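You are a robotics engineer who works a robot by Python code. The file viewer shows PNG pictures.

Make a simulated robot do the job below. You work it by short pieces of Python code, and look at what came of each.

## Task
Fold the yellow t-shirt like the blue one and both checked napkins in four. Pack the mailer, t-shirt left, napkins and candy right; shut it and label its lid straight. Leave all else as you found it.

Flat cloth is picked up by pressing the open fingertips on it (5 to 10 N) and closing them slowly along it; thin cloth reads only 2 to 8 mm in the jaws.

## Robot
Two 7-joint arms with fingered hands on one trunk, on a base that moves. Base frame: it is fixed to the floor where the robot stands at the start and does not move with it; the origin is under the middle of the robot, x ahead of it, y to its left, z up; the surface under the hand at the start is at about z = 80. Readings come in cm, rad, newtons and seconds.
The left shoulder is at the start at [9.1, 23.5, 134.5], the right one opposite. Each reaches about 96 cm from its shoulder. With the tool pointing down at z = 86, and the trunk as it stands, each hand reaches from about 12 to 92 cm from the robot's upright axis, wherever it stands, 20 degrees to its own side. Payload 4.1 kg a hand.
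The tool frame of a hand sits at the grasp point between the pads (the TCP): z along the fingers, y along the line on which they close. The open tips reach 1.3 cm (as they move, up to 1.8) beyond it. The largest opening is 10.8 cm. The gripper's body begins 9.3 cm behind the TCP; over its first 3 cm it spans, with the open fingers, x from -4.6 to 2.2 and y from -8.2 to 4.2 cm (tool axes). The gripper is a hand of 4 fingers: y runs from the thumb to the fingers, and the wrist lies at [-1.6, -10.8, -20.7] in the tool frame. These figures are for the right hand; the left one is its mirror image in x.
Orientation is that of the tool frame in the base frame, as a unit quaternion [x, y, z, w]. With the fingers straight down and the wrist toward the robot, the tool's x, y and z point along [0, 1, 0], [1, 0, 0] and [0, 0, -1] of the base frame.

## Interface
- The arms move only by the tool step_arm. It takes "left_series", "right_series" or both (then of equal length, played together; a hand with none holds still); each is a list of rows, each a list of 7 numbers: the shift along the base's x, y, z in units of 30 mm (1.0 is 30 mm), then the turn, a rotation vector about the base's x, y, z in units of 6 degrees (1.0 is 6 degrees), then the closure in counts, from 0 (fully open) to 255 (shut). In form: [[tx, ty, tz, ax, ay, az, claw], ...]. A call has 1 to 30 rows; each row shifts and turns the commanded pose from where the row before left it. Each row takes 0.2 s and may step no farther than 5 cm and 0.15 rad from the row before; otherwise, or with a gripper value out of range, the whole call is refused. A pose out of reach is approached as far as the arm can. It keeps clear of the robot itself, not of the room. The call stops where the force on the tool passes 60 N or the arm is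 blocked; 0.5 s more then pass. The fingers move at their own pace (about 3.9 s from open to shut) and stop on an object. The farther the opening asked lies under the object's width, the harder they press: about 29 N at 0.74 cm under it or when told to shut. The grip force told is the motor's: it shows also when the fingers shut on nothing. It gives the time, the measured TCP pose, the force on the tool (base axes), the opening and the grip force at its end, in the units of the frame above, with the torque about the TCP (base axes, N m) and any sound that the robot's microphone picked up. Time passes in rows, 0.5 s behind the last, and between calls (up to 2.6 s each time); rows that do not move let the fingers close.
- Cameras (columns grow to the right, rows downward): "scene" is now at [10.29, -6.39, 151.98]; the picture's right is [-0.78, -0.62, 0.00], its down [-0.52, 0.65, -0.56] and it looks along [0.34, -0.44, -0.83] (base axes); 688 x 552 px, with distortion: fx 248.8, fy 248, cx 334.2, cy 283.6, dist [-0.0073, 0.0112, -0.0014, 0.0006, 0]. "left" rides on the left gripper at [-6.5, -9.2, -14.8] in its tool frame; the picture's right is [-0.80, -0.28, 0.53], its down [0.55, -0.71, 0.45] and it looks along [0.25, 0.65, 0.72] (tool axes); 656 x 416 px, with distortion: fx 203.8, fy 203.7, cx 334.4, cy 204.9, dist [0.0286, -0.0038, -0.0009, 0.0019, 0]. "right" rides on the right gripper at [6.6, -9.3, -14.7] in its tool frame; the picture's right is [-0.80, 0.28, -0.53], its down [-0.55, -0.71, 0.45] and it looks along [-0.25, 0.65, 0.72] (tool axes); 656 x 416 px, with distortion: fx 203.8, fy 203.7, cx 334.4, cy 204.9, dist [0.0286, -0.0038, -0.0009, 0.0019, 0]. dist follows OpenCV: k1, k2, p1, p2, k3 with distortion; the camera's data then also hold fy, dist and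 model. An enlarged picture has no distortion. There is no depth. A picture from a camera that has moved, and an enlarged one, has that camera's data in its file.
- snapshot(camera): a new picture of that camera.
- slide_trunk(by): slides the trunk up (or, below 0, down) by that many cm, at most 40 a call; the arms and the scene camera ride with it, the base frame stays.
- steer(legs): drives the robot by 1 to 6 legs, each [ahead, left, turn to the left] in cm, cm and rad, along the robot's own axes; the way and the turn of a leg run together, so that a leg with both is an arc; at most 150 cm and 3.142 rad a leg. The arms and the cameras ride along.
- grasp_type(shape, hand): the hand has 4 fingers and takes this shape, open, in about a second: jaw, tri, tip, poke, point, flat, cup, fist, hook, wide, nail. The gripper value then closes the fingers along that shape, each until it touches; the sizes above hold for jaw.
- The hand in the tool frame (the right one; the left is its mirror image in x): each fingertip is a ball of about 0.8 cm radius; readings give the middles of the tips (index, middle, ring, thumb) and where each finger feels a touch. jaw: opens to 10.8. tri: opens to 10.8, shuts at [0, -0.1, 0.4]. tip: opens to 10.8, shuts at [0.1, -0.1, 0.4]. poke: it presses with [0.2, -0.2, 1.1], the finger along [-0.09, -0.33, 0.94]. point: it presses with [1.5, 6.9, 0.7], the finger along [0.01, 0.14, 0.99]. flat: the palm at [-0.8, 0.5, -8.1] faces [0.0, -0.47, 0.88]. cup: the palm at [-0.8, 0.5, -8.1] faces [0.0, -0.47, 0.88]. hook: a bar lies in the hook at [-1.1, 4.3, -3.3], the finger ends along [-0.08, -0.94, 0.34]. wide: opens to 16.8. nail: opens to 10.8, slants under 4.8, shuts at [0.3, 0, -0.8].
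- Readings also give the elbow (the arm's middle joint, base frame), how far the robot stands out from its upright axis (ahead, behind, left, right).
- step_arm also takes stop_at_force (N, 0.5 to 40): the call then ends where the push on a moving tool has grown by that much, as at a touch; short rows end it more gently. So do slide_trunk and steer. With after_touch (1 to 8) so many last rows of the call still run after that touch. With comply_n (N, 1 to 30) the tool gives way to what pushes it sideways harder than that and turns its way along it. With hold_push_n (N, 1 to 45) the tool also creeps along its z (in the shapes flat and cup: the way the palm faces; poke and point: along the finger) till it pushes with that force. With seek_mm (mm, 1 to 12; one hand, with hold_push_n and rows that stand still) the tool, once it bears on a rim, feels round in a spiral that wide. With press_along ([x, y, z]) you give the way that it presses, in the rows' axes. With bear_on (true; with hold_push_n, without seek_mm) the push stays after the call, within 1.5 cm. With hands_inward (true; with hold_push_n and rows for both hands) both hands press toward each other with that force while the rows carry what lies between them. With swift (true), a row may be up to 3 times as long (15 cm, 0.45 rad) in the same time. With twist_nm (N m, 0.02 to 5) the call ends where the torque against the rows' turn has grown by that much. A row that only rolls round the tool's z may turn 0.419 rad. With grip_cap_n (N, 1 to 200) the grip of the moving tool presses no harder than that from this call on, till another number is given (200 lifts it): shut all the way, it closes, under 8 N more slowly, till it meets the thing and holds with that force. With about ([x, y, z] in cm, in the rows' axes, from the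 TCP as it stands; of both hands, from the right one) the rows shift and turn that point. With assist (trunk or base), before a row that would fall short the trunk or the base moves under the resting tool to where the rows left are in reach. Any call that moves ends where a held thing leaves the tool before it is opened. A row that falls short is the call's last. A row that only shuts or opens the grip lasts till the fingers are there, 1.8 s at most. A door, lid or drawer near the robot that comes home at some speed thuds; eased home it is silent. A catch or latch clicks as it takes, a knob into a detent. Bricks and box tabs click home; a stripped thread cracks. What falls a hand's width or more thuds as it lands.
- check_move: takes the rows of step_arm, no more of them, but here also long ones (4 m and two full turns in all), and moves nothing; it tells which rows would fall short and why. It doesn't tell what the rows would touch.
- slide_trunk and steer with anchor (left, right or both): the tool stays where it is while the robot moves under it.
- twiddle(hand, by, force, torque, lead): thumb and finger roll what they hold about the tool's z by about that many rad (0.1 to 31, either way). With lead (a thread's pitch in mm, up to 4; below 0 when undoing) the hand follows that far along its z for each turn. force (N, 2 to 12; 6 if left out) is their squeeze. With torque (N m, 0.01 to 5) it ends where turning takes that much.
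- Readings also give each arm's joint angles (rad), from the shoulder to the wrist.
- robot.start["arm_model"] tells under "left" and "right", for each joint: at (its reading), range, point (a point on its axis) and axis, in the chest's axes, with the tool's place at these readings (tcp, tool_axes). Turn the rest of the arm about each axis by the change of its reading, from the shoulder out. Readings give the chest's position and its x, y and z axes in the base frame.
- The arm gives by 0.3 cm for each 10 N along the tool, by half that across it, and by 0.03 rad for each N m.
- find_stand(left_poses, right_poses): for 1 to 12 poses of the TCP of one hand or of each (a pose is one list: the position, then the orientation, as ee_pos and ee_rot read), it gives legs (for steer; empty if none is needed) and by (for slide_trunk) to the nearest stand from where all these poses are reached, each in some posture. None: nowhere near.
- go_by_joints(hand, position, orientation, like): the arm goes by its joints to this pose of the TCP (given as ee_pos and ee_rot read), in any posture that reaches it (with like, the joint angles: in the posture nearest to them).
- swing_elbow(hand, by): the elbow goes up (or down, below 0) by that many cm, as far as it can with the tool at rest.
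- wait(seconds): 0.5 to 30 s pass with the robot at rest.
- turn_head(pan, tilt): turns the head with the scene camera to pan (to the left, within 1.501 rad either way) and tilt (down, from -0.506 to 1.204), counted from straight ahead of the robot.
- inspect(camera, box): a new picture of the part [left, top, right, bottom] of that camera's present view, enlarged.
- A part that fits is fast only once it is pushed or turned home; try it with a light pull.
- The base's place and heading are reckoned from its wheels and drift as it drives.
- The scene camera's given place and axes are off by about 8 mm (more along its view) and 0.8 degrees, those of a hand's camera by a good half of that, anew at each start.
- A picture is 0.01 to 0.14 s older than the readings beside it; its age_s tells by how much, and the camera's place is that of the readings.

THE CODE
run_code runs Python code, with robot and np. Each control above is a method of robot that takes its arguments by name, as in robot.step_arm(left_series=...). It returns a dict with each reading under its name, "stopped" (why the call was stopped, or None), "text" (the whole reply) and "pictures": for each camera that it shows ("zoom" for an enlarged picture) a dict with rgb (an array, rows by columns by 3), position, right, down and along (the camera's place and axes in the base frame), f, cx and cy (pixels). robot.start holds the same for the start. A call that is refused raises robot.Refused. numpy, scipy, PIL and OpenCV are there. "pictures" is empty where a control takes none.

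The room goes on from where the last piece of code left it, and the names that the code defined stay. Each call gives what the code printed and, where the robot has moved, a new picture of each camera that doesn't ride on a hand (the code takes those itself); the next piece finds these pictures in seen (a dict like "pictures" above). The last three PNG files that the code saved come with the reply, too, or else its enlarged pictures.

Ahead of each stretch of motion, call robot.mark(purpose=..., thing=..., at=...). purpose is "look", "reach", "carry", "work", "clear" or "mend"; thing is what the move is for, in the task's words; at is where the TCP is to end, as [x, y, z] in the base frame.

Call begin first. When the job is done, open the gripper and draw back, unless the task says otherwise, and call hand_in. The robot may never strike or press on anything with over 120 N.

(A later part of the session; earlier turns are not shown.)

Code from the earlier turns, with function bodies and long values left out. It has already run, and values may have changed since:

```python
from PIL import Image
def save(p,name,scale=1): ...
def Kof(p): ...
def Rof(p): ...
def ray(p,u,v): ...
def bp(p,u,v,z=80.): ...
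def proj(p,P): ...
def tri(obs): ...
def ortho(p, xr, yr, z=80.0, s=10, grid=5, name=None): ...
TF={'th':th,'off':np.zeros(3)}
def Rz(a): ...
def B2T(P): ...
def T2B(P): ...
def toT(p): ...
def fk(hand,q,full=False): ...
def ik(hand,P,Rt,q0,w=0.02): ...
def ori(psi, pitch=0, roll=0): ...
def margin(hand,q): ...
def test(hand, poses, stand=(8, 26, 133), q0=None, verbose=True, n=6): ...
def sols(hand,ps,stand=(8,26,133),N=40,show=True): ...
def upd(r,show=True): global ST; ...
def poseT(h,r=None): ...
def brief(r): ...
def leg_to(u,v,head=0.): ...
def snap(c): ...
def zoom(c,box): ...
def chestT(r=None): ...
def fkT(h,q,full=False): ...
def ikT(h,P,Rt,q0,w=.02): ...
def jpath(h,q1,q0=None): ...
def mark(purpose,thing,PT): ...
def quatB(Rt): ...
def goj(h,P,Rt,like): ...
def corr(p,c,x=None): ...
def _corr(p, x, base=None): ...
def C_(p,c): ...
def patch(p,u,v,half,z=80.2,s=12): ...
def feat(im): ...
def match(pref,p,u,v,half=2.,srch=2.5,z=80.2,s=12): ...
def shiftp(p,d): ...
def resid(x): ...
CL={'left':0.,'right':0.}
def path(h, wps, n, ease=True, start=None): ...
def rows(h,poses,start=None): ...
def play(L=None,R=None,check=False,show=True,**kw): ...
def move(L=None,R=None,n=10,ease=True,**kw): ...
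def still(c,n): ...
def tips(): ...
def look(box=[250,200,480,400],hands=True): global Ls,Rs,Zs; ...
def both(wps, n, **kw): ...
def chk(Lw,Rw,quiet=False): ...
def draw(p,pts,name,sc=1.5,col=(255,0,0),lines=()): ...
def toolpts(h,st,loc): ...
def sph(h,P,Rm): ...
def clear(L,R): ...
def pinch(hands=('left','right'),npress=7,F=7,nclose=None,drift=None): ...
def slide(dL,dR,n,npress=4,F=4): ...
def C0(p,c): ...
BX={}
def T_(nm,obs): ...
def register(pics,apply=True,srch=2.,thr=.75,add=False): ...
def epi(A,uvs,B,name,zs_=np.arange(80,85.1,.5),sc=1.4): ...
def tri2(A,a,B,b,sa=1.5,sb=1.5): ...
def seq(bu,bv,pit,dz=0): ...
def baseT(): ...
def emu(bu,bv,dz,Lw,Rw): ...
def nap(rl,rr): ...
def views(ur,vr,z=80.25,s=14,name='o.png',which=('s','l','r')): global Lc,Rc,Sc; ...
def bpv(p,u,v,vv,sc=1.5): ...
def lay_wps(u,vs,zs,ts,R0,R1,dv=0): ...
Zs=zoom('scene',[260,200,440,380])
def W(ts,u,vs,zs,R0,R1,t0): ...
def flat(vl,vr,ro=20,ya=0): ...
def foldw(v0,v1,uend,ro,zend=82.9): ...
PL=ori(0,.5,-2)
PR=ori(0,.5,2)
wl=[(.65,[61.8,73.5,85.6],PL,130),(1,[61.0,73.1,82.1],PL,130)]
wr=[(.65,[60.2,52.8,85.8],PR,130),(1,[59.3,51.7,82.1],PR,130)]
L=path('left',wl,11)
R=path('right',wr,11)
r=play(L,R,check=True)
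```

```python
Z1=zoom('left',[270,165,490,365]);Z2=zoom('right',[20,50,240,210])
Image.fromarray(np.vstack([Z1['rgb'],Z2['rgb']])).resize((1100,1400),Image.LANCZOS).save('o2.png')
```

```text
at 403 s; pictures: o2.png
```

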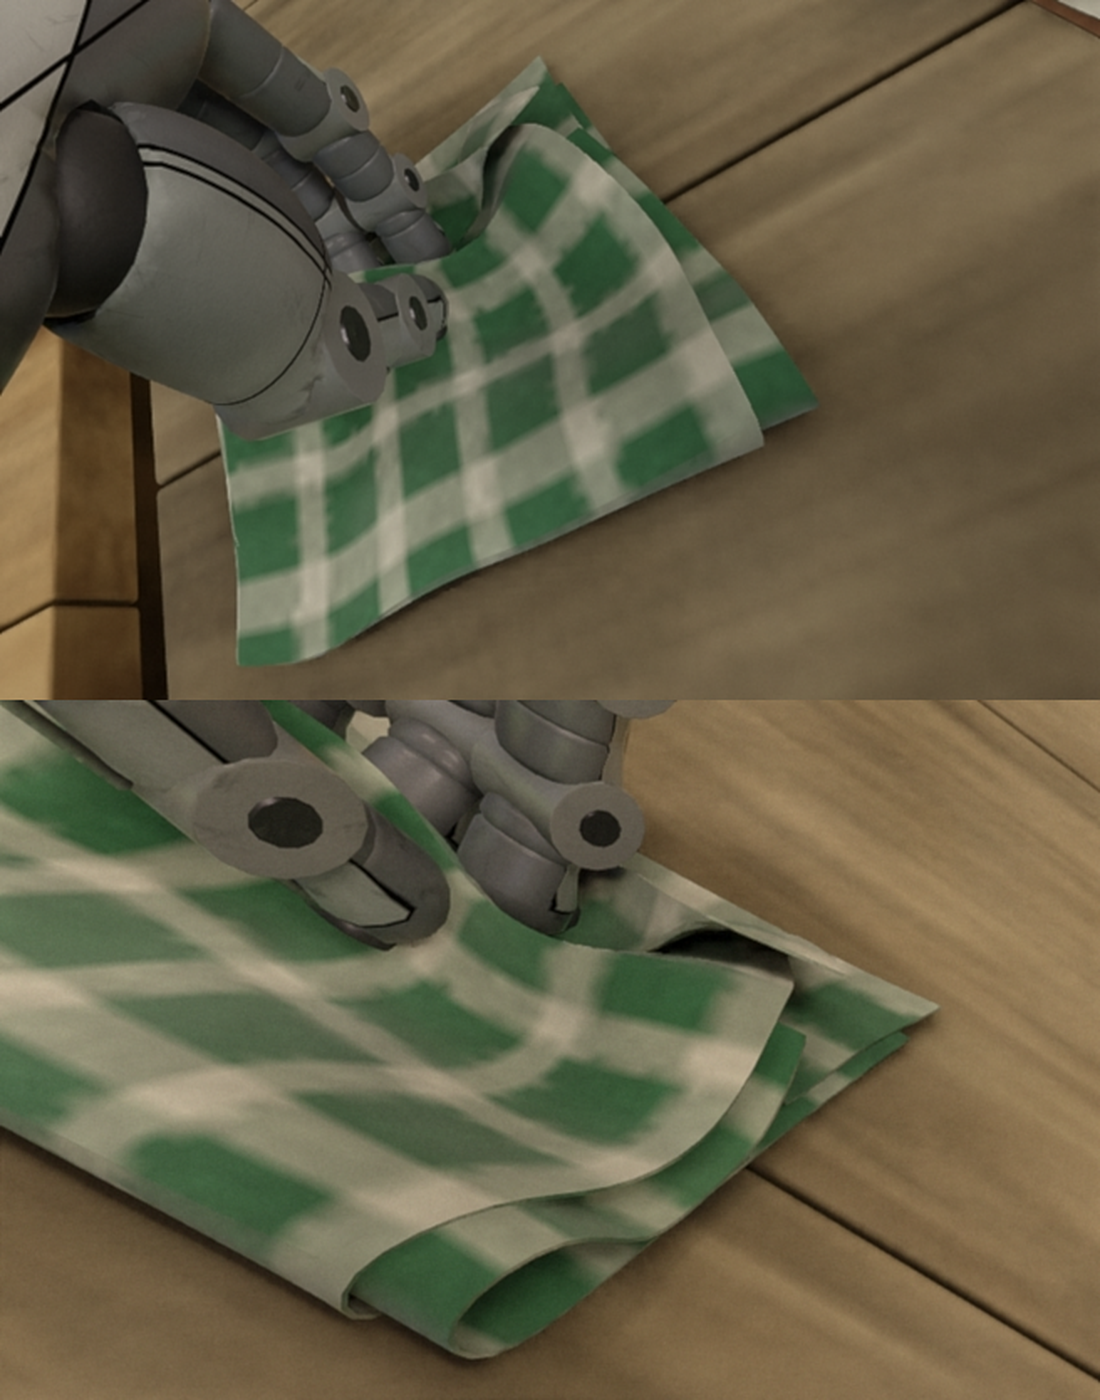

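```python
mark('mend','green checked napkin',[60.8,73.1,81.4])
play(still(255,1)+still((240,125),12)+still(125,2),hold_push_n=4.5,press_along=[0,0,-1])
look([275,255,425,365]);tips()
Z1=zoom('left',[250,150,510,400]);Z2=zoom('right',[0,40,260,240])
Image.fromarray(np.vstack([Z1['rgb'],Z2['rgb']])).resize((900,1140),Image.LANCZOS).save('o2.png')
```

```text
t 406.7 stopped: None | robot [21.58, 59.1, -0.369] chest z 132.74
  left T [60.82 73.04 81.44] y [ 1.   -0.    0.01] z [ 0.01 -0.04 -1.  ] F [ 0.33 -0.84  4.4 ] open 4.63 grip 2.3 
      q [ 0.85  0.68 -1.54  1.71  0.2  -1.07  1.7 ] elbow [ 35. 104. 114.]
  right T [59.35 51.76 81.61] y [1.   0.   0.01] z [ 0.01  0.04 -1.  ] F [ 0.22 -0.02  1.7 ] open 5.56 grip 0.1 
      q [ 0.44  0.49 -0.98  1.72  0.05 -1.21  1.18] elbow [ 25.  24. 102.]
  * left joints allow a turn about the tool's z of: [2.967, -1.222]
left 4.63 [[-0.78, 2.96, 0.35], [0.93, 3.52, 0.42], [2.79, 2.94, 0.14], [0.21, -2.48, 0.14]]
right 5.56 [[0.88, 3.51, 0.44], [-1.03, 3.64, 0.43], [-2.82, 3.55, 0.07], [-0.33, -3.6, 0.28]]
at 407 s; pictures: scene, r.png, s.png, o2.png
```

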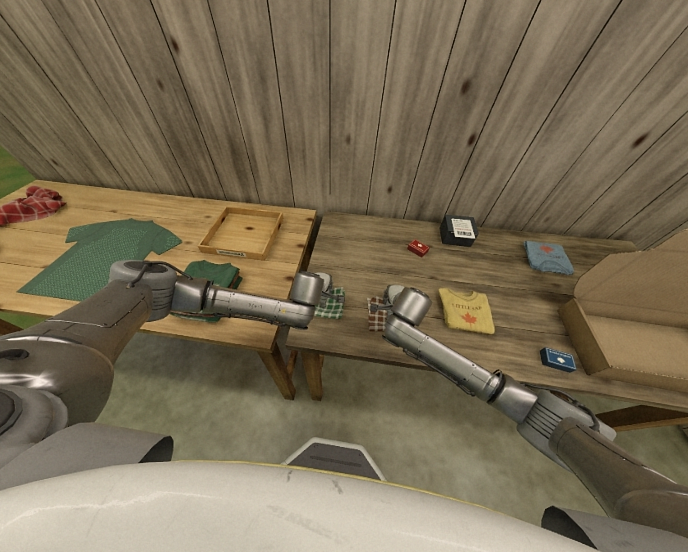

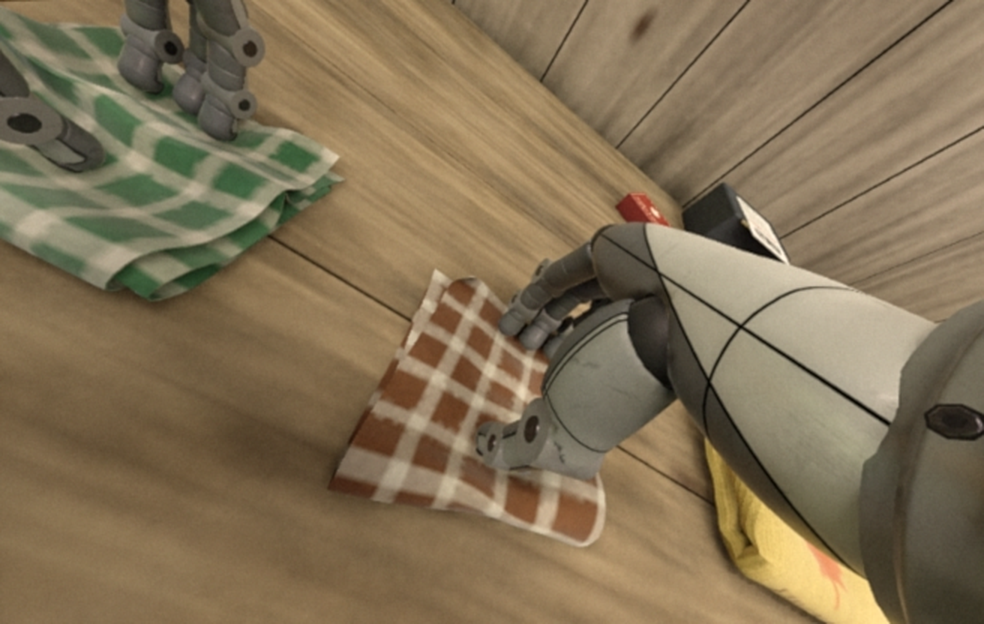

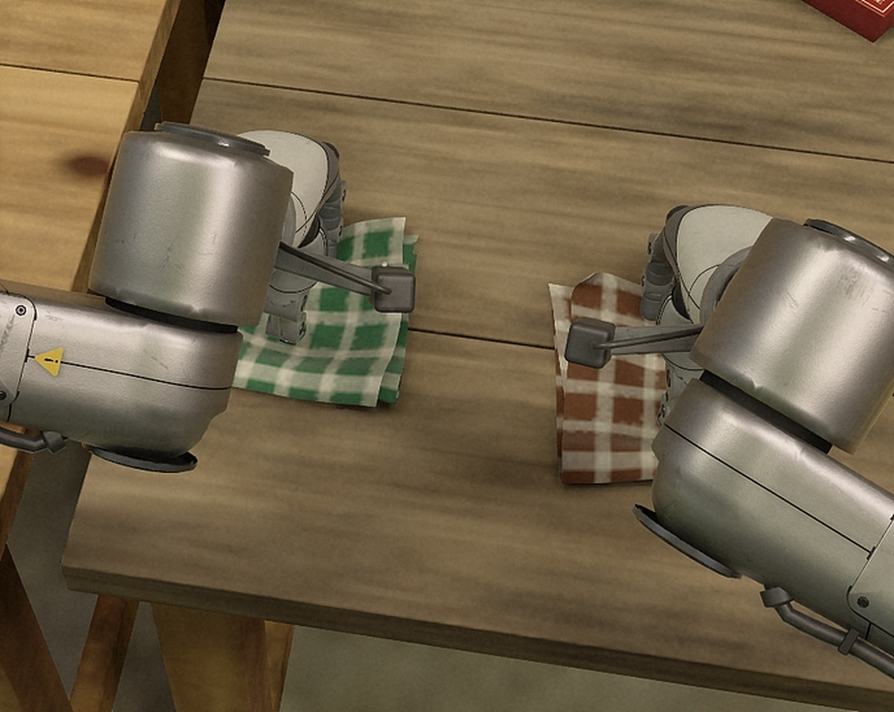

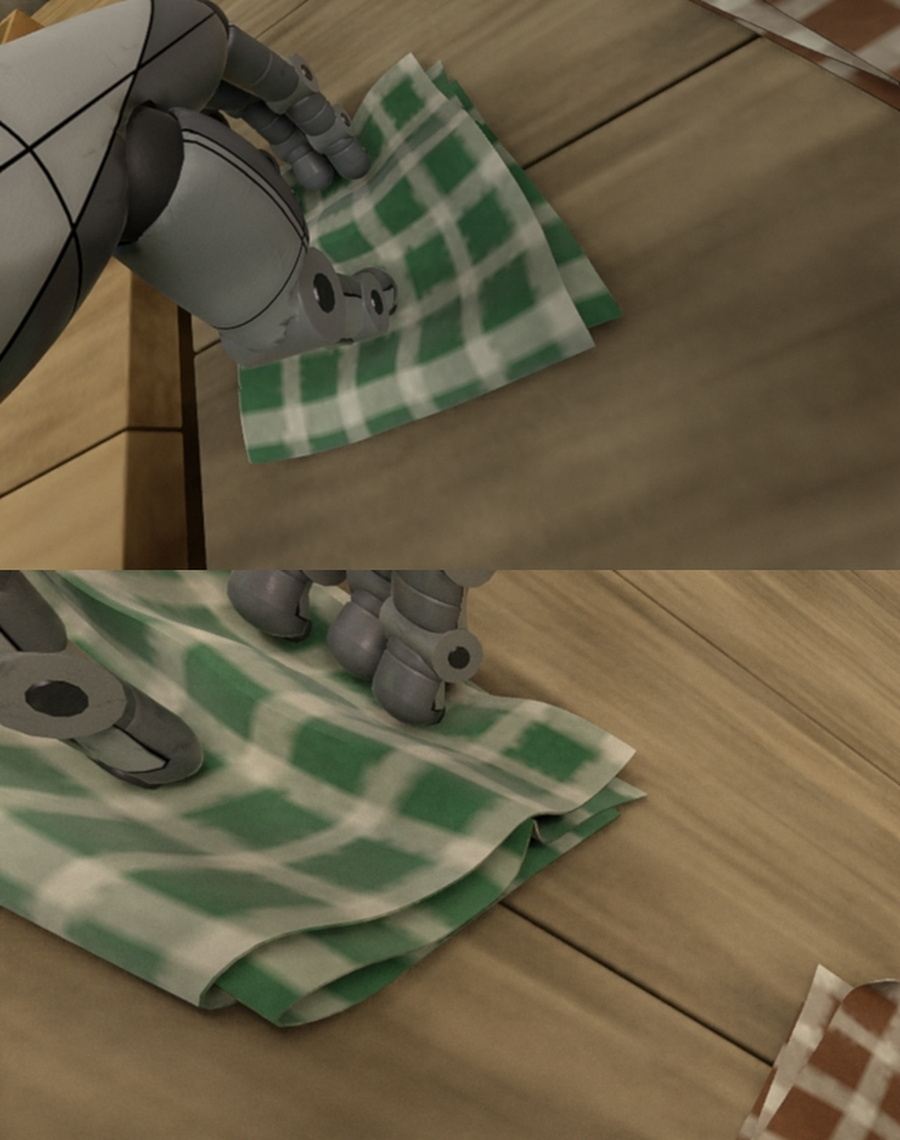

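```python
views((46,72),(40,86),s=14,z=80.8,name='o2.png')
mark('work','checked napkins',[44.9,62.4,81.5])
slide((-4,0),(-4,0),5,npress=3,F=4)
look([275,265,425,375]);views((46,72),(40,86),s=14,z=80.8)
Image.fromarray(np.vstack([np.array(Image.open('o2.png')),np.array(Image.open('o.png'))])).save('o.png')
```

```text
t 408.9 stopped: None | robot [21.58, 59.1, -0.369] chest z 132.74
  left T [56.72 73.08 81.5 ] y [ 1.   -0.    0.01] z [ 0.01 -0.04 -1.  ] F [ 0.96 -0.81  2.4 ] open 4.08 grip 0.5 
      q [ 0.79  0.7  -1.54  1.82  0.13 -1.15  1.73] elbow [ 34. 105. 113.]
  right T [55.38 51.81 81.53] y [1.   0.   0.01] z [ 0.01  0.04 -1.  ] F [1.17 0.57 6.5 ] open 5.54 grip 0.0 
      q [ 0.36  0.5  -0.99  1.82 -0.02 -1.26  1.19] elbow [ 22.  23. 101.]
  * left joints allow a turn about the tool's z of: [6.283, -1.222]
  * right joints allow a turn about the tool's z of: [0.873, -1.222]
at 409 s; pictures: scene, r.png, s.png, o.png
```

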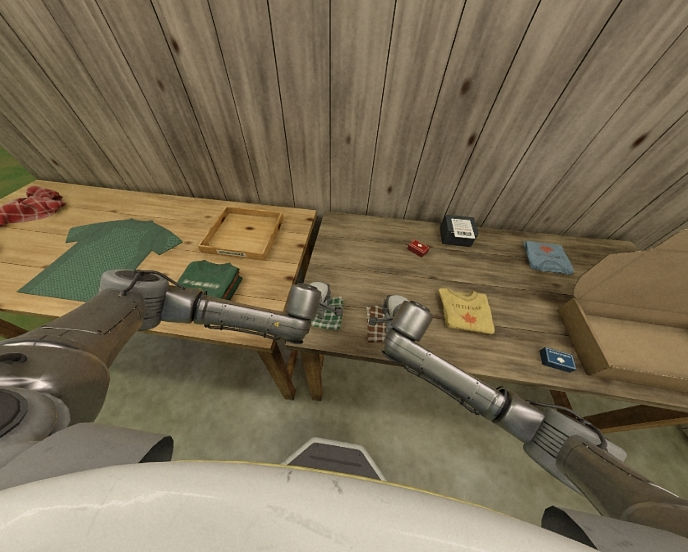

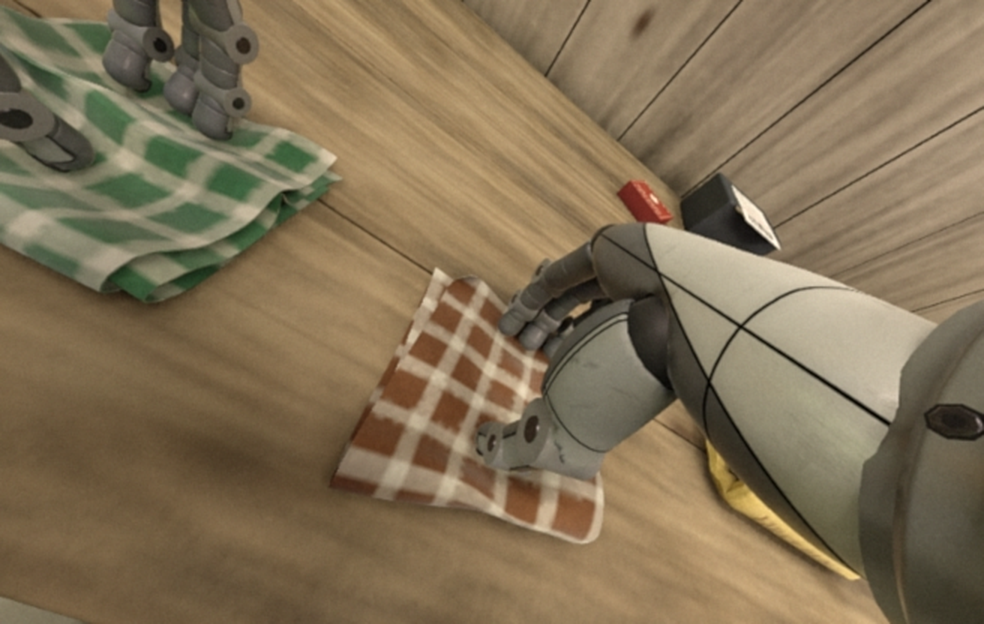

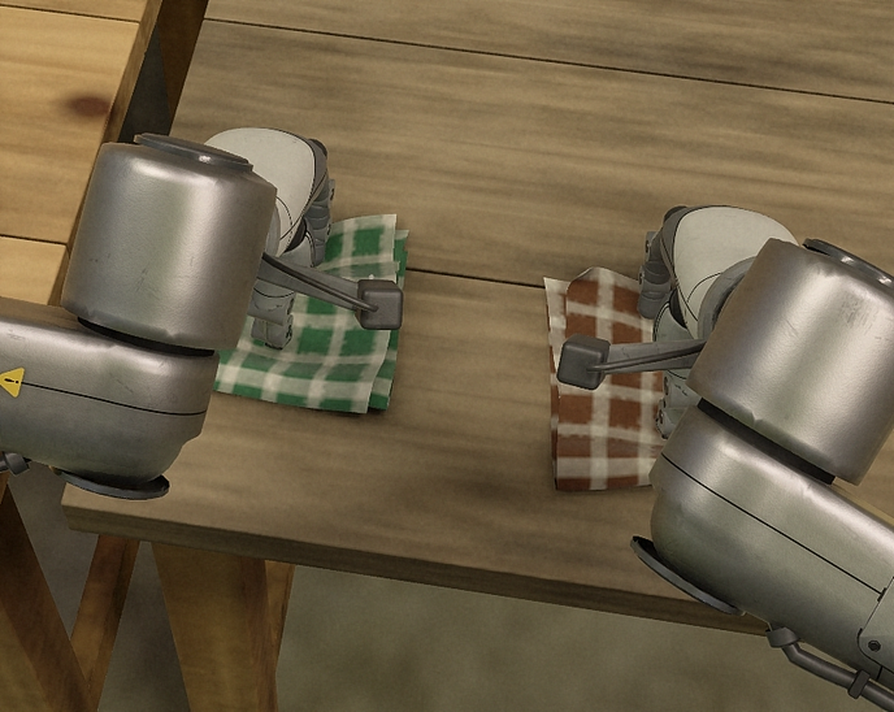

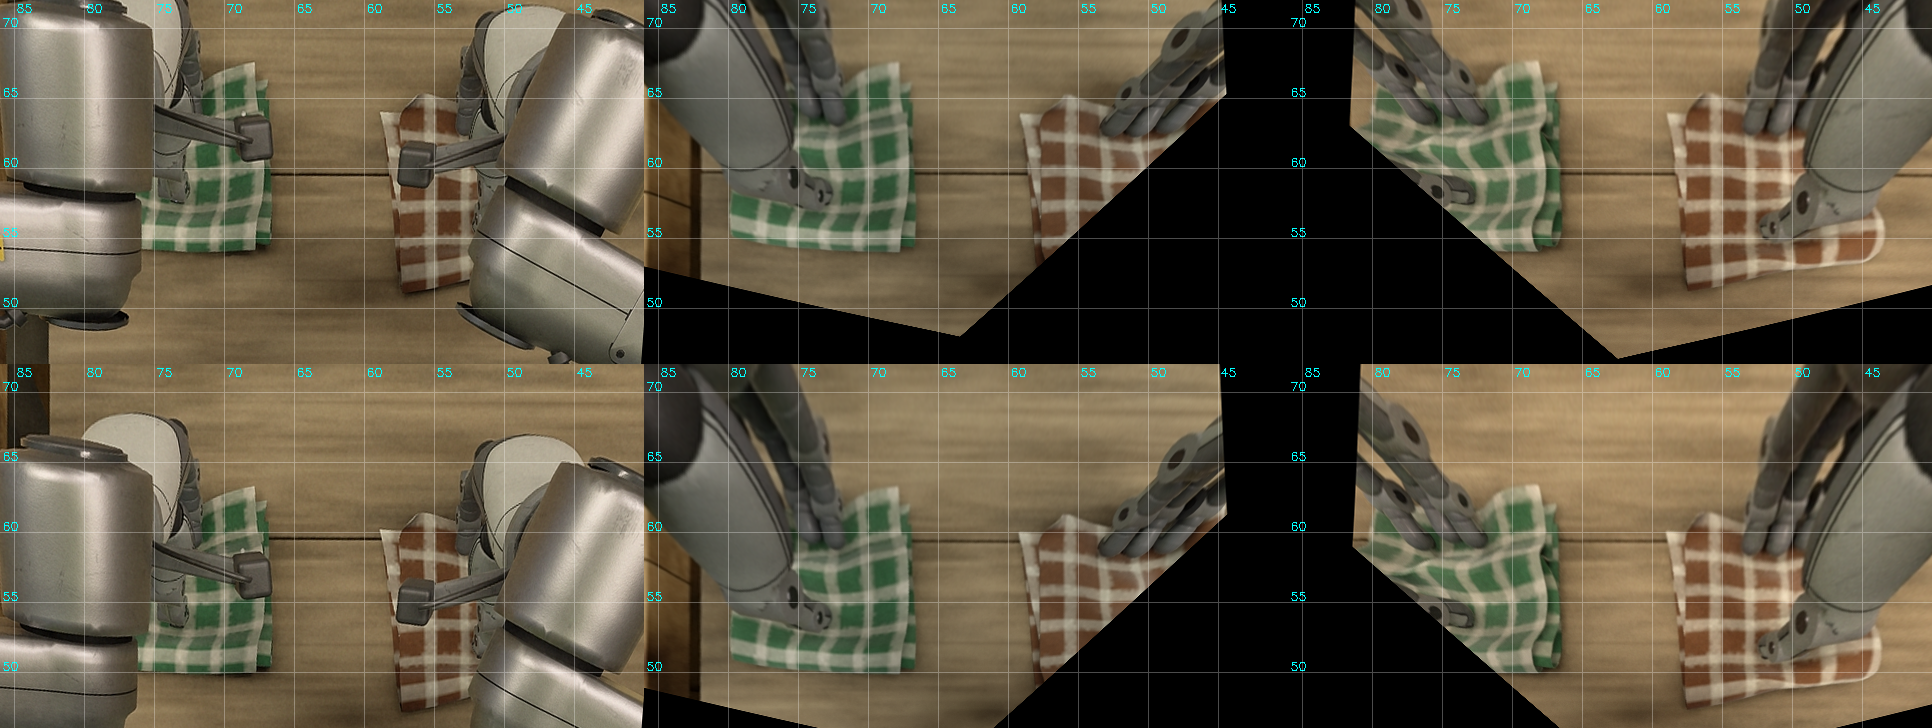

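```python
def slide2(dL,dR,n,npress=2,F=4):
    rr={}
    for h,d in(('left',dL),('right',dR)):
        if d is None: continue
        s=np.arange(n+1)/n;s=.5*s+.5*(.5-.5*np.cos(np.pi*s));dB=Rz(TF['th'])@np.array(list(d[:2])+[0.])/3
        rr[h]=still(CL[h],npress)+[[float(x) for x in dB*ds]+[0,0,float(d[2]/6*ds),int(CL[h])] for ds in np.diff(s)]
    return play(rr.get('left'),rr.get('right'),hold_push_n=F,press_along=[0,0,-1])
slide2((-11.6,0,0),(-9.8,0,-6),10)
mark('reach','checked napkins',[37,62.4,79])
GL=ori(0,60,-8);GR=ori(0,60,8)
wl=[(.18,[45.1,73.1,84.2],None,125),(.6,[37,73.1,86],ori(0,35,-5),85),(1,[35.3,73.1,79.6],GL,60)]
wr=[(.18,[45.6,51.8,84.2],None,125),(.6,[37,51.5,86],ori(0,35,5),85),(1,[35.3,51.3,79.6],GR,60)]
L=path('left',wl,15);R=path('right',wr,15);print(clear(L,R).min())
r=play(L,R,check=True)
if 'every row is in reach' in r['text']:
    play(L,R);look([275,295,425,405]);views((32,58),(40,86),s=14,z=80.8,which=('s',))
```

```text
t 411.8 stopped: None | robot [21.58, 59.1, -0.369] chest z 132.74
  left T [45.15 73.14 81.43] y [ 1.   -0.    0.01] z [ 0.01 -0.04 -1.  ] F [ 0.76 -0.56  4.7 ] open 3.95 grip 1.1 
      q [ 0.62  0.74 -1.58  2.06 -0.07 -1.35  1.78] elbow [ 28. 108. 109.]
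  right T [45.53 51.83 81.51] y [ 0.99 -0.1   0.01] z [ 0.02  0.03 -1.  ] F [1.15 0.34 4.  ] open 5.59 grip 0.0 
      q [ 0.17  0.48 -1.03  2.01 -0.23 -1.42  1.28] elbow [15. 23. 98.]
  * left joints allow a turn about the tool's z of: [6.283, -0.873]
  * right joints allow a turn about the tool's z of: [0.698, -1.745]
3.3
every row is in reach
left fingertips at the last pose, as now bent (base frame): [[60.7, 54.1, 81.6], [61.7, 55.5, 81.9], [61.9, 57.4, 81.3], [58.6, 56.0, 77.0]]
right fingertips at the last pose, as now bent (base frame): [[53.8, 35.3, 82.3], [53.3, 33.5, 82.2], [52.6, 31.8, 82.3], [50.1, 35.5, 76.2]]
t 416.0 stopped: None | robot [21.58, 59.1, -0.369] chest z 132.72
  left T [35.37 73.05 79.41] y [0.5  0.   0.87] z [ 0.86 -0.14 -0.49] F [ 0.99 -1.98 -0.6 ] open 8.45 grip 0.2 
      q [ 0.3   0.55 -1.85  1.43 -1.42 -1.73  2.38] elbow [ 17. 104. 100.]
  right T [35.29 51.25 79.48] y [0.51 0.   0.86] z [ 0.85  0.14 -0.5 ] F [ 0.84 -2.14  0.1 ] open 8.19 grip 0.2 
      q [-0.07  0.58 -1.25  1.46 -1.85 -1.28  2.41] elbow [ 5. 20. 99.]
  * left joints allow a turn about the tool's z of: [4.538, -1.222]
  * right joints allow a turn about the tool's z of: [1.222, -1.571]
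at 416 s; pictures: scene, r.png, s.png, o.png
```

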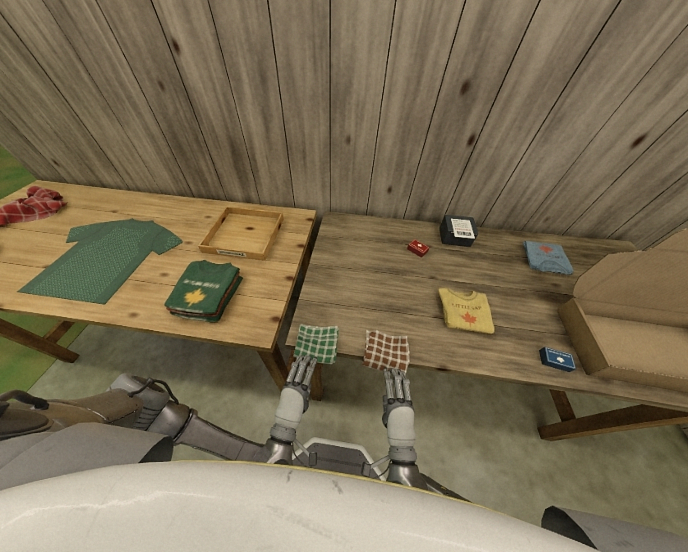

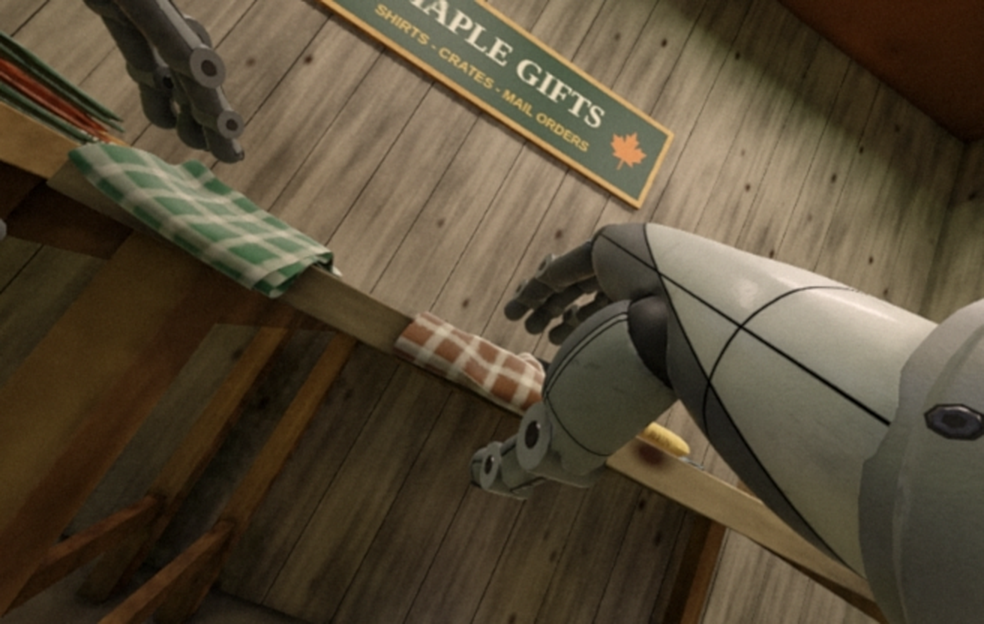

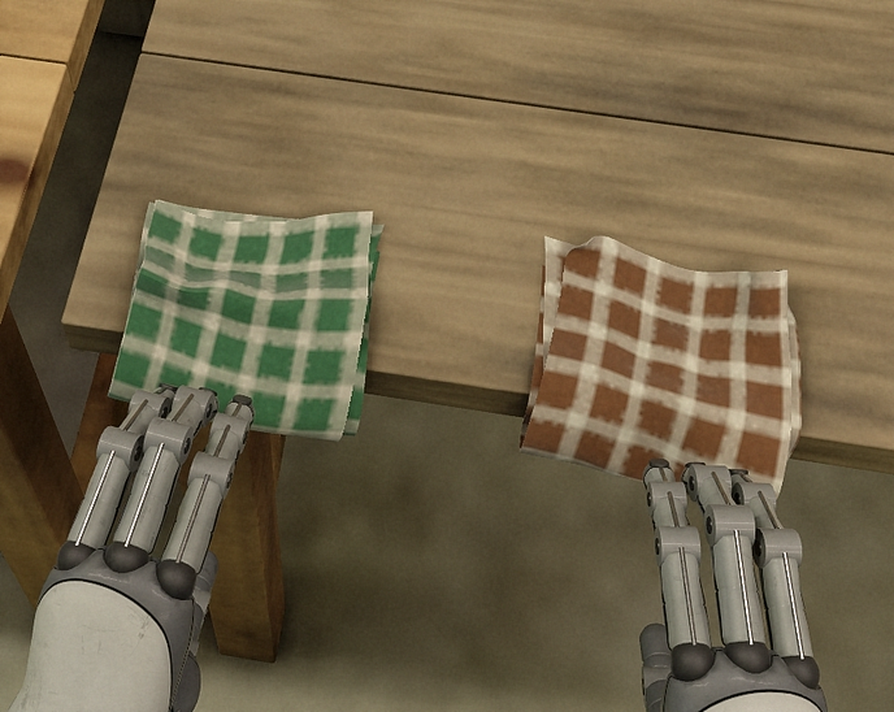

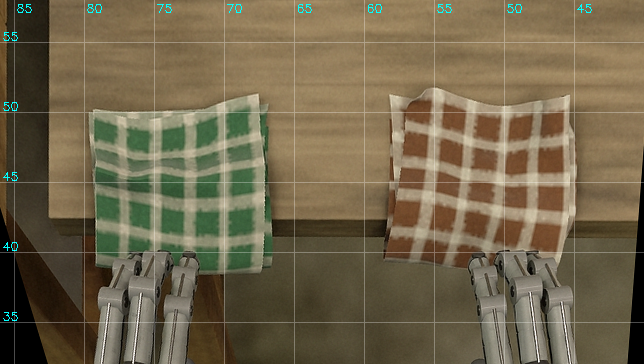

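```python
Sc=C_(Zs,'scene');Rc=C_(Rs,'right')
print(tri2(Rc,(262,292),Sc,(340,440),1.5,1.3),tri2(Rc,(396,345),Sc,(521,450),1.5,1.3))
wl=[(1,[43.1,73.0,79.6],GL,60)];wr=[(1,[43.1,51.8,79.6],GR,60)]
move(wl,wr,n=6)
wl=[(.5,[42.0,73.1,80.6],None,178),(.87,[41.4,73.2,81.4],None,255),(1,None,None,255)];wr=[(.5,[42.0,51.8,80.6],None,178),(.87,[41.4,51.7,81.4],None,255),(1,None,None,255)]
L=path('left',wl,19,ease=False);R=path('right',wr,19,ease=False)
mark('work','checked napkins',[41.4,62.4,81.4])
play(L,R,grip_cap_n=13);look([275,295,425,405]);tips()
```

```text
(array([40.07, 67.43, 76.86]), array([0.13, 0.13])) (array([40.6 , 58.35, 77.64]), array([0.06, 0.06]))
t 417.8 stopped: None | robot [21.58, 59.1, -0.369] chest z 132.77
  left T [43.1  73.07 79.61] y [0.51 0.01 0.86] z [ 0.85 -0.14 -0.5 ] F [ 0.36 -1.47 -3.2 ] open 8.45 grip 0.1 
      q [ 0.4   0.56 -1.79  1.4  -1.34 -1.61  2.43] elbow [ 21. 103. 101.]
  right T [43.1  51.79 79.64] y [ 0.5  -0.    0.87] z [ 0.86  0.14 -0.5 ] F [ 0.58 -1.49  0.5 ] open 8.19 grip 0.0 
      q [ 0.04  0.54 -1.2   1.39 -1.78 -1.2   2.44] elbow [ 9. 22. 98.]
  * left joints allow a turn about the tool's z of: [4.712, -1.745]
  * right joints allow a turn about the tool's z of: [1.745, -1.571]
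t 422.5 stopped: None | robot [21.58, 59.1, -0.369] chest z 132.77
  left T [41.41 73.18 81.34] y [0.51 0.   0.86] z [ 0.85 -0.14 -0.5 ] F [ 0.13 -3.06 -2.4 ] open 1.01 grip 13.0 
      q [ 0.39  0.59 -1.8   1.48 -1.36 -1.64  2.37] elbow [ 20. 104. 102.]
  right T [41.43 51.7  81.33] y [0.5  0.   0.87] z [ 0.86  0.14 -0.49] F [ 1.6  -1.63  1.4 ] open 0.34 grip 12.9 
      q [ 0.01  0.57 -1.2   1.48 -1.78 -1.2   2.38] elbow [ 8. 20. 99.]
  * left joints allow a turn about the tool's z of: [4.712, -1.92]
  * right joints allow a turn about the tool's z of: [1.92, -1.571]
left 1.01 [[-1.04, 1.45, 0.43], [0.99, 0.98, 0.28], [2.73, 0.68, 0.1], [-0.15, -0.89, 0.15]]
right 0.34 [[0.85, 0.81, 0.41], [-1.01, 0.75, 0.42], [-2.78, 0.5, 0.09], [0.03, -0.98, 0.32]]
at 422 s; pictures: scene, l.png, r.png, s.png
```

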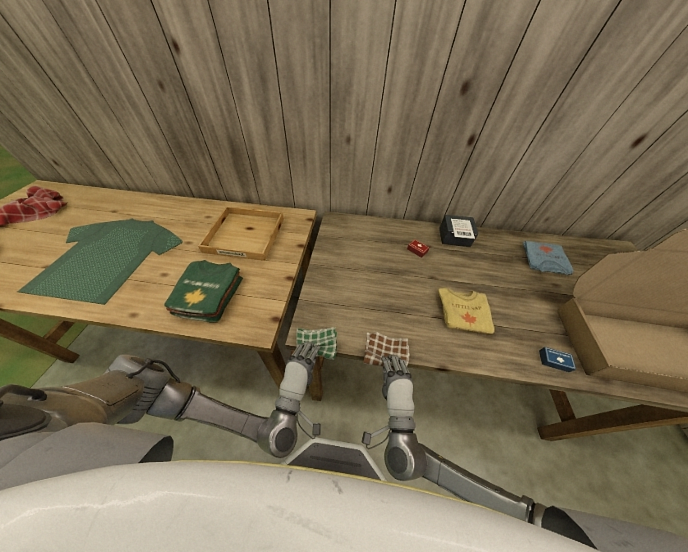

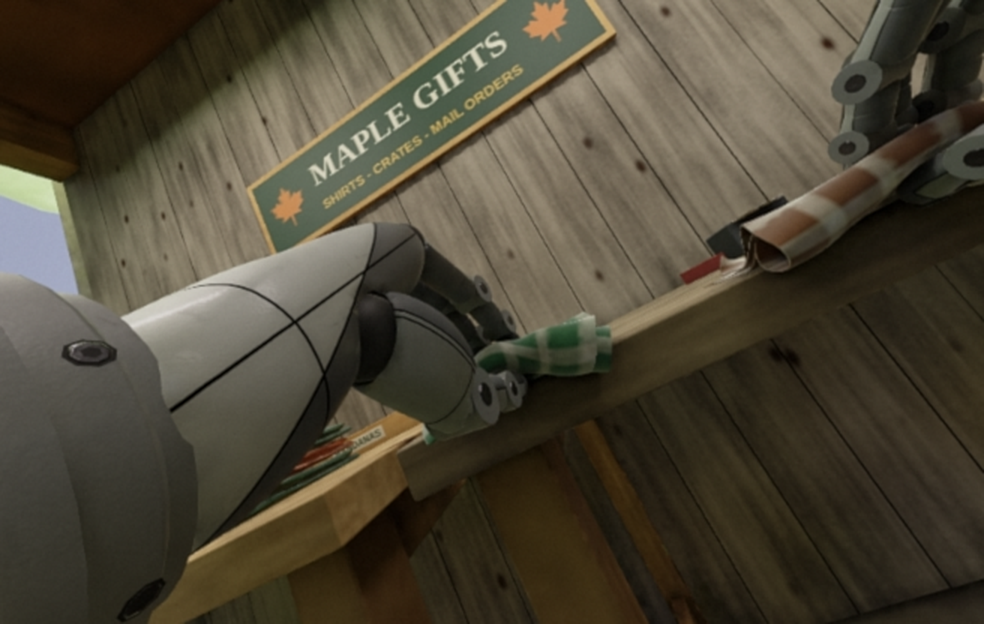

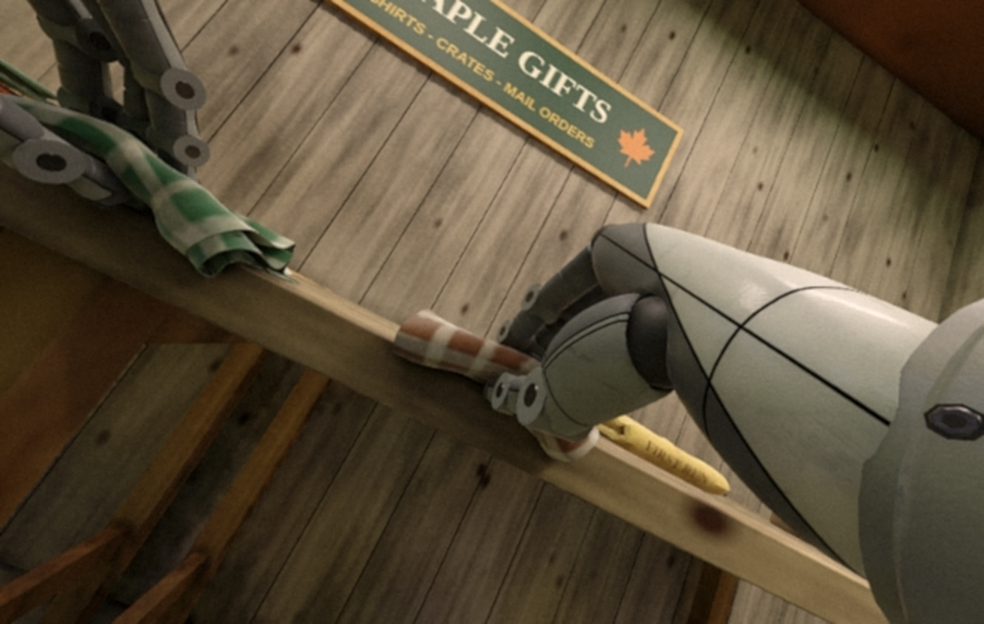

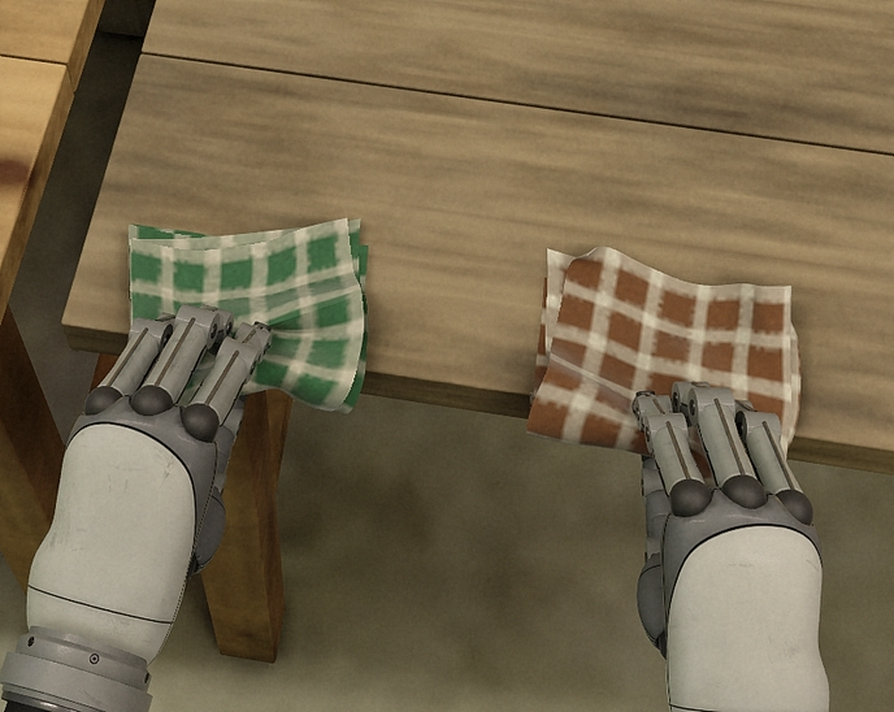

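```python
def layN(ro): return [([60,-34.8,99],ori(0,35,ro)),([62.5,-34.8,91],ori(0,30,ro)),([57.5,-34.8,82.7],ori(0,15,ro)),([55,-34.8,90],ori(0,10,ro))]
for bu,bv in [(14,-3),(12,-8),(10,-12),(8,-18)]:
    print(bu,bv)
    wait=[([55,-12,100],ori(0,35,-8))]*4
    park=[([50,-55,100],ori(0,10,8))]*4
    emu(bu,bv,0,[([bu+45,bv+10,100],ori(0,35,-8))]+wait+layN(-8),[([bu+45,bv-11,100],ori(0,35,8))]+layN(8)+park)
```

```text
14 -3
    left hand would fall short: row 6, 7, 8, 9 (row 6: the arm would meet the robot's body; short by 4.2 cm and 0.0 rad; no clear posture reaches the last pose from here; it does with the base -10.0 cm ahead and 0.0 to the left; it does with the tool turned by [0.105, 0.244, -0.035] rad about the base axes; with assist the robot looks for a place from which the rows are in reach)
12 -8
    every row is in reach
10 -12
    every row is in reach
8 -18
    every row is in reach
at 422 s; pictures: scene
```

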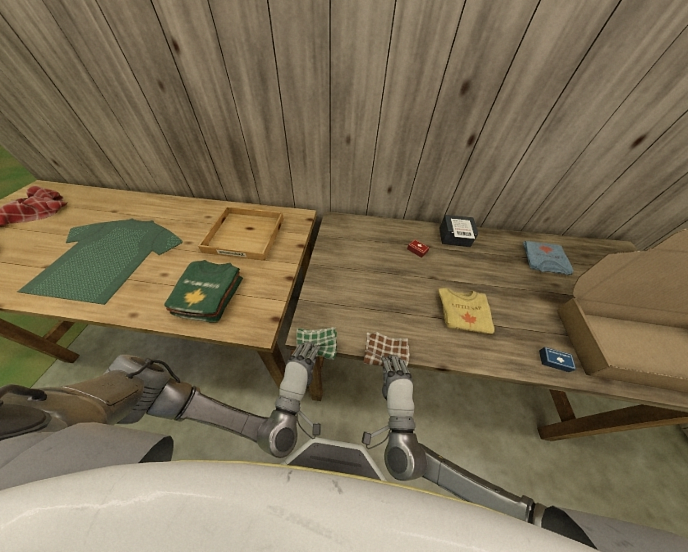

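```python
HL=ori(0,35,-8);HR=ori(0,35,8)
mark('carry','checked napkins',[45,62.4,100])
move([(.45,[43.5,73.2,89],ori(0,50,-8),255),(1,[45,73.2,100],HL,255)],[(.45,[43.5,51.7,89],ori(0,50,8),255),(1,[45,51.7,100],HR,255)],n=11)
look([260,250,450,400]);tips()
```

```text
t 425.3 stopped: None | robot [21.58, 59.1, -0.369] chest z 132.73
  left T [ 45.    73.14 100.07] y [ 0.81 -0.01  0.58] z [ 0.57 -0.14 -0.81] F [ 1.2 -0.6 -1.1] open 0.47 grip 13.1 
      q [ 0.61  0.84 -1.65  2.36 -0.74 -1.59  1.82] elbow [ 27. 111. 111.]
  right T [45.01 51.73 99.99] y [ 0.81 -0.    0.58] z [ 0.58  0.13 -0.81] F [ 1.19 -2.22  0.8 ] open 0.21 grip 13.1 
      q [ 0.07  0.63 -1.07  2.34 -0.81 -1.24  1.34] elbow [ 11.  18. 100.]
  * left joints allow a turn about the tool's z of: [3.84, -1.571]
  * right joints allow a turn about the tool's z of: [1.222, -4.014]
left 0.47 [[-0.88, 0.88, 0.47], [0.93, 0.8, 0.29], [2.72, 0.39, 0.06], [-0.16, -0.6, 0.23]]
right 0.21 [[0.93, 0.78, 0.38], [-1.01, 0.75, 0.42], [-2.78, 0.5, 0.09], [0.08, -1.09, 0.25]]
at 426 s; pictures: scene, l.png, r.png, s.png
```

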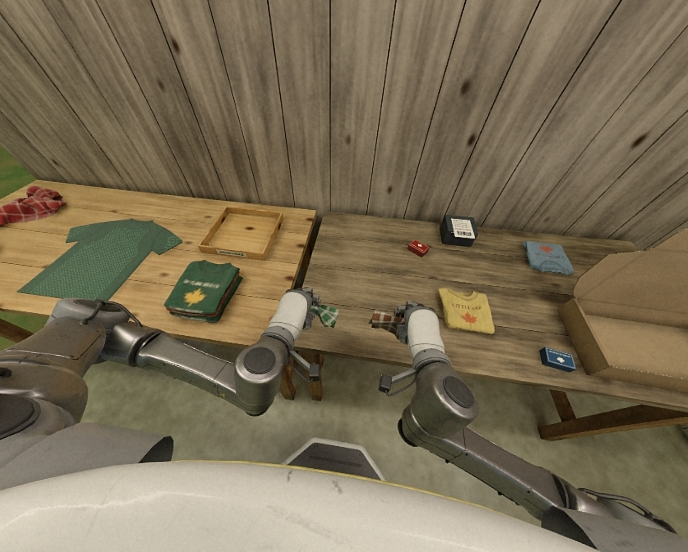

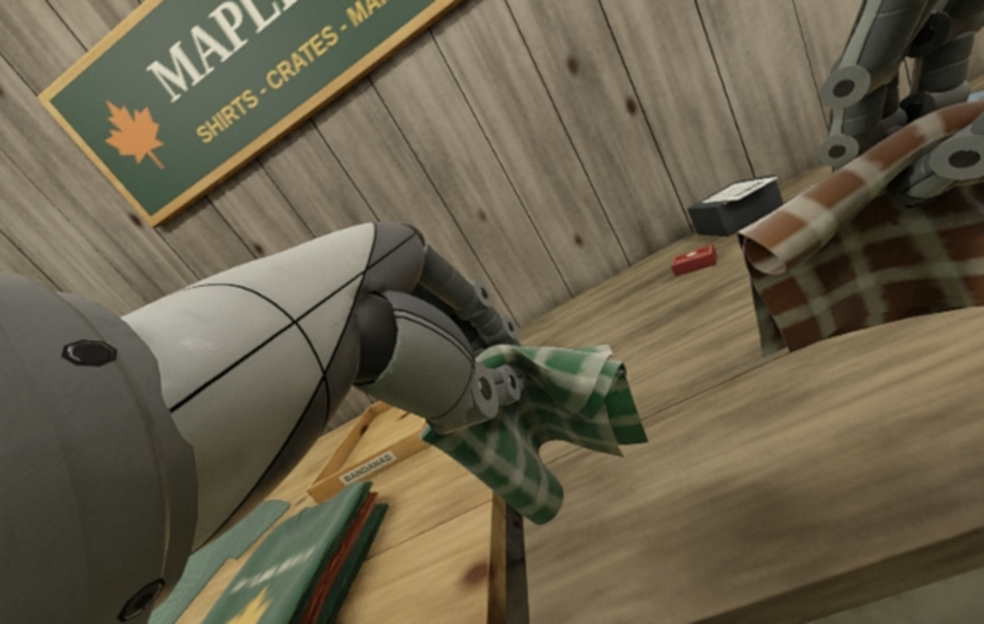

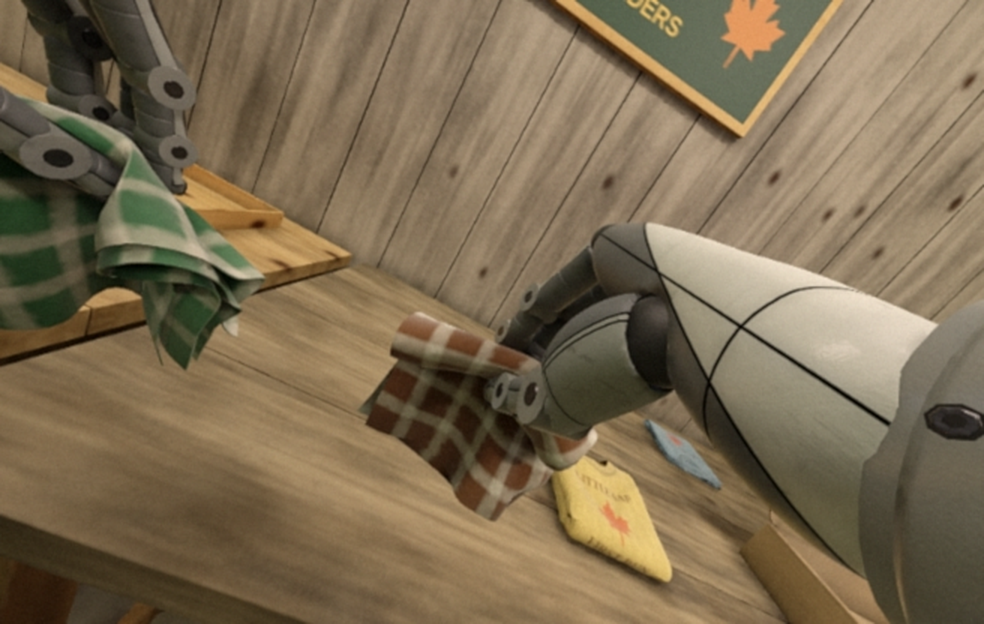

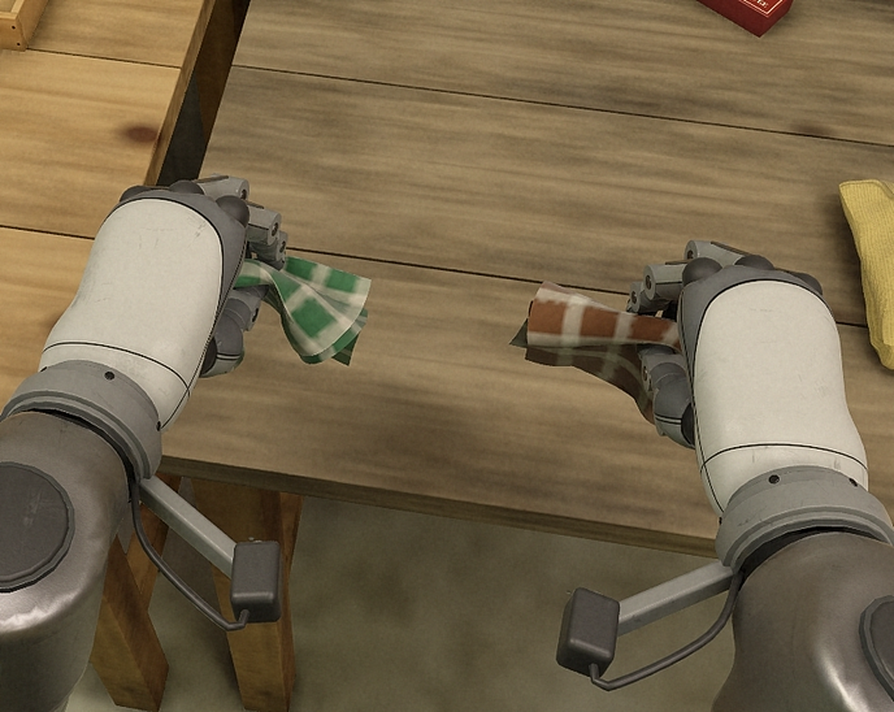

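```python
mark('carry','checked napkins',[55,-14,100])
upd(robot.steer(legs=[leg_to(9,-14)]))
look([270,210,520,420])
register([zoom('scene',[130,200,330,380]),zoom('scene',[200,180,400,330]),Zs])
print(poseT('left')[0],poseT('right')[0])
Sc=C_(Zs,'scene');Lc=C_(Ls,'left');Rc=C_(Rs,'right');print(BX if not isinstance(BX,dict) else BX.items())
```

```text
t 430.5 stopped: None | robot [5.53, -16.11, -0.356] chest z 132.73
  left T [56.6  -2.18 99.99] y [0.82 0.   0.57] z [ 0.57 -0.13 -0.81] F [ 1.38 -1.61  0.2 ] open 0.47 grip 13.1 
      q [ 0.61  0.84 -1.65  2.36 -0.73 -1.59  1.82] elbow [ 38.  35. 111.]
  right T [ 56.83 -23.62 100.  ] y [0.82 0.01 0.57] z [ 0.57  0.14 -0.81] F [ 1.01 -2.29  0.2 ] open 0.21 grip 13.2 
      q [ 0.07  0.62 -1.07  2.34 -0.8  -1.25  1.33] elbow [ 23. -57. 100.]
matches 60 inliers 32 shift [-0.53  0.07] turn deg 0.14 centre [91.07 25.39]
[56.13 -2.2  99.99] [ 56.42 -23.63 100.  ]
dict_items([('flap corner low', array([68.61, -1.23, 96.7 ])), ('flap corner top', array([ 68.73,  -1.22, 106.09])), ('lid TL', array([ 68.16,  -7.37, 109.41])), ('lid TR', array([ 67.86, -42.26, 109.55])), ('hinge L outer', array([68.83, -6.19, 87.09])), ('FL top outer', array([46.29, -6.16, 87.03])), ('FL bottom', array([46.42, -6.4 , 79.89])), ('BL bottom', array([69.33, -6.84, 79.68])), ('FR top outer', array([ 45.97, -44.23,  87.01])), ('hinge R', array([ 68.53, -44.29,  87.11])), ('inner BL floor', array([66.1 , -8.63, 83.24])), ('inner BR floor', array([ 62.5 , -38.52,  85.81]))])
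at 431 s; pictures: scene, l.png, r.png, s.png
```

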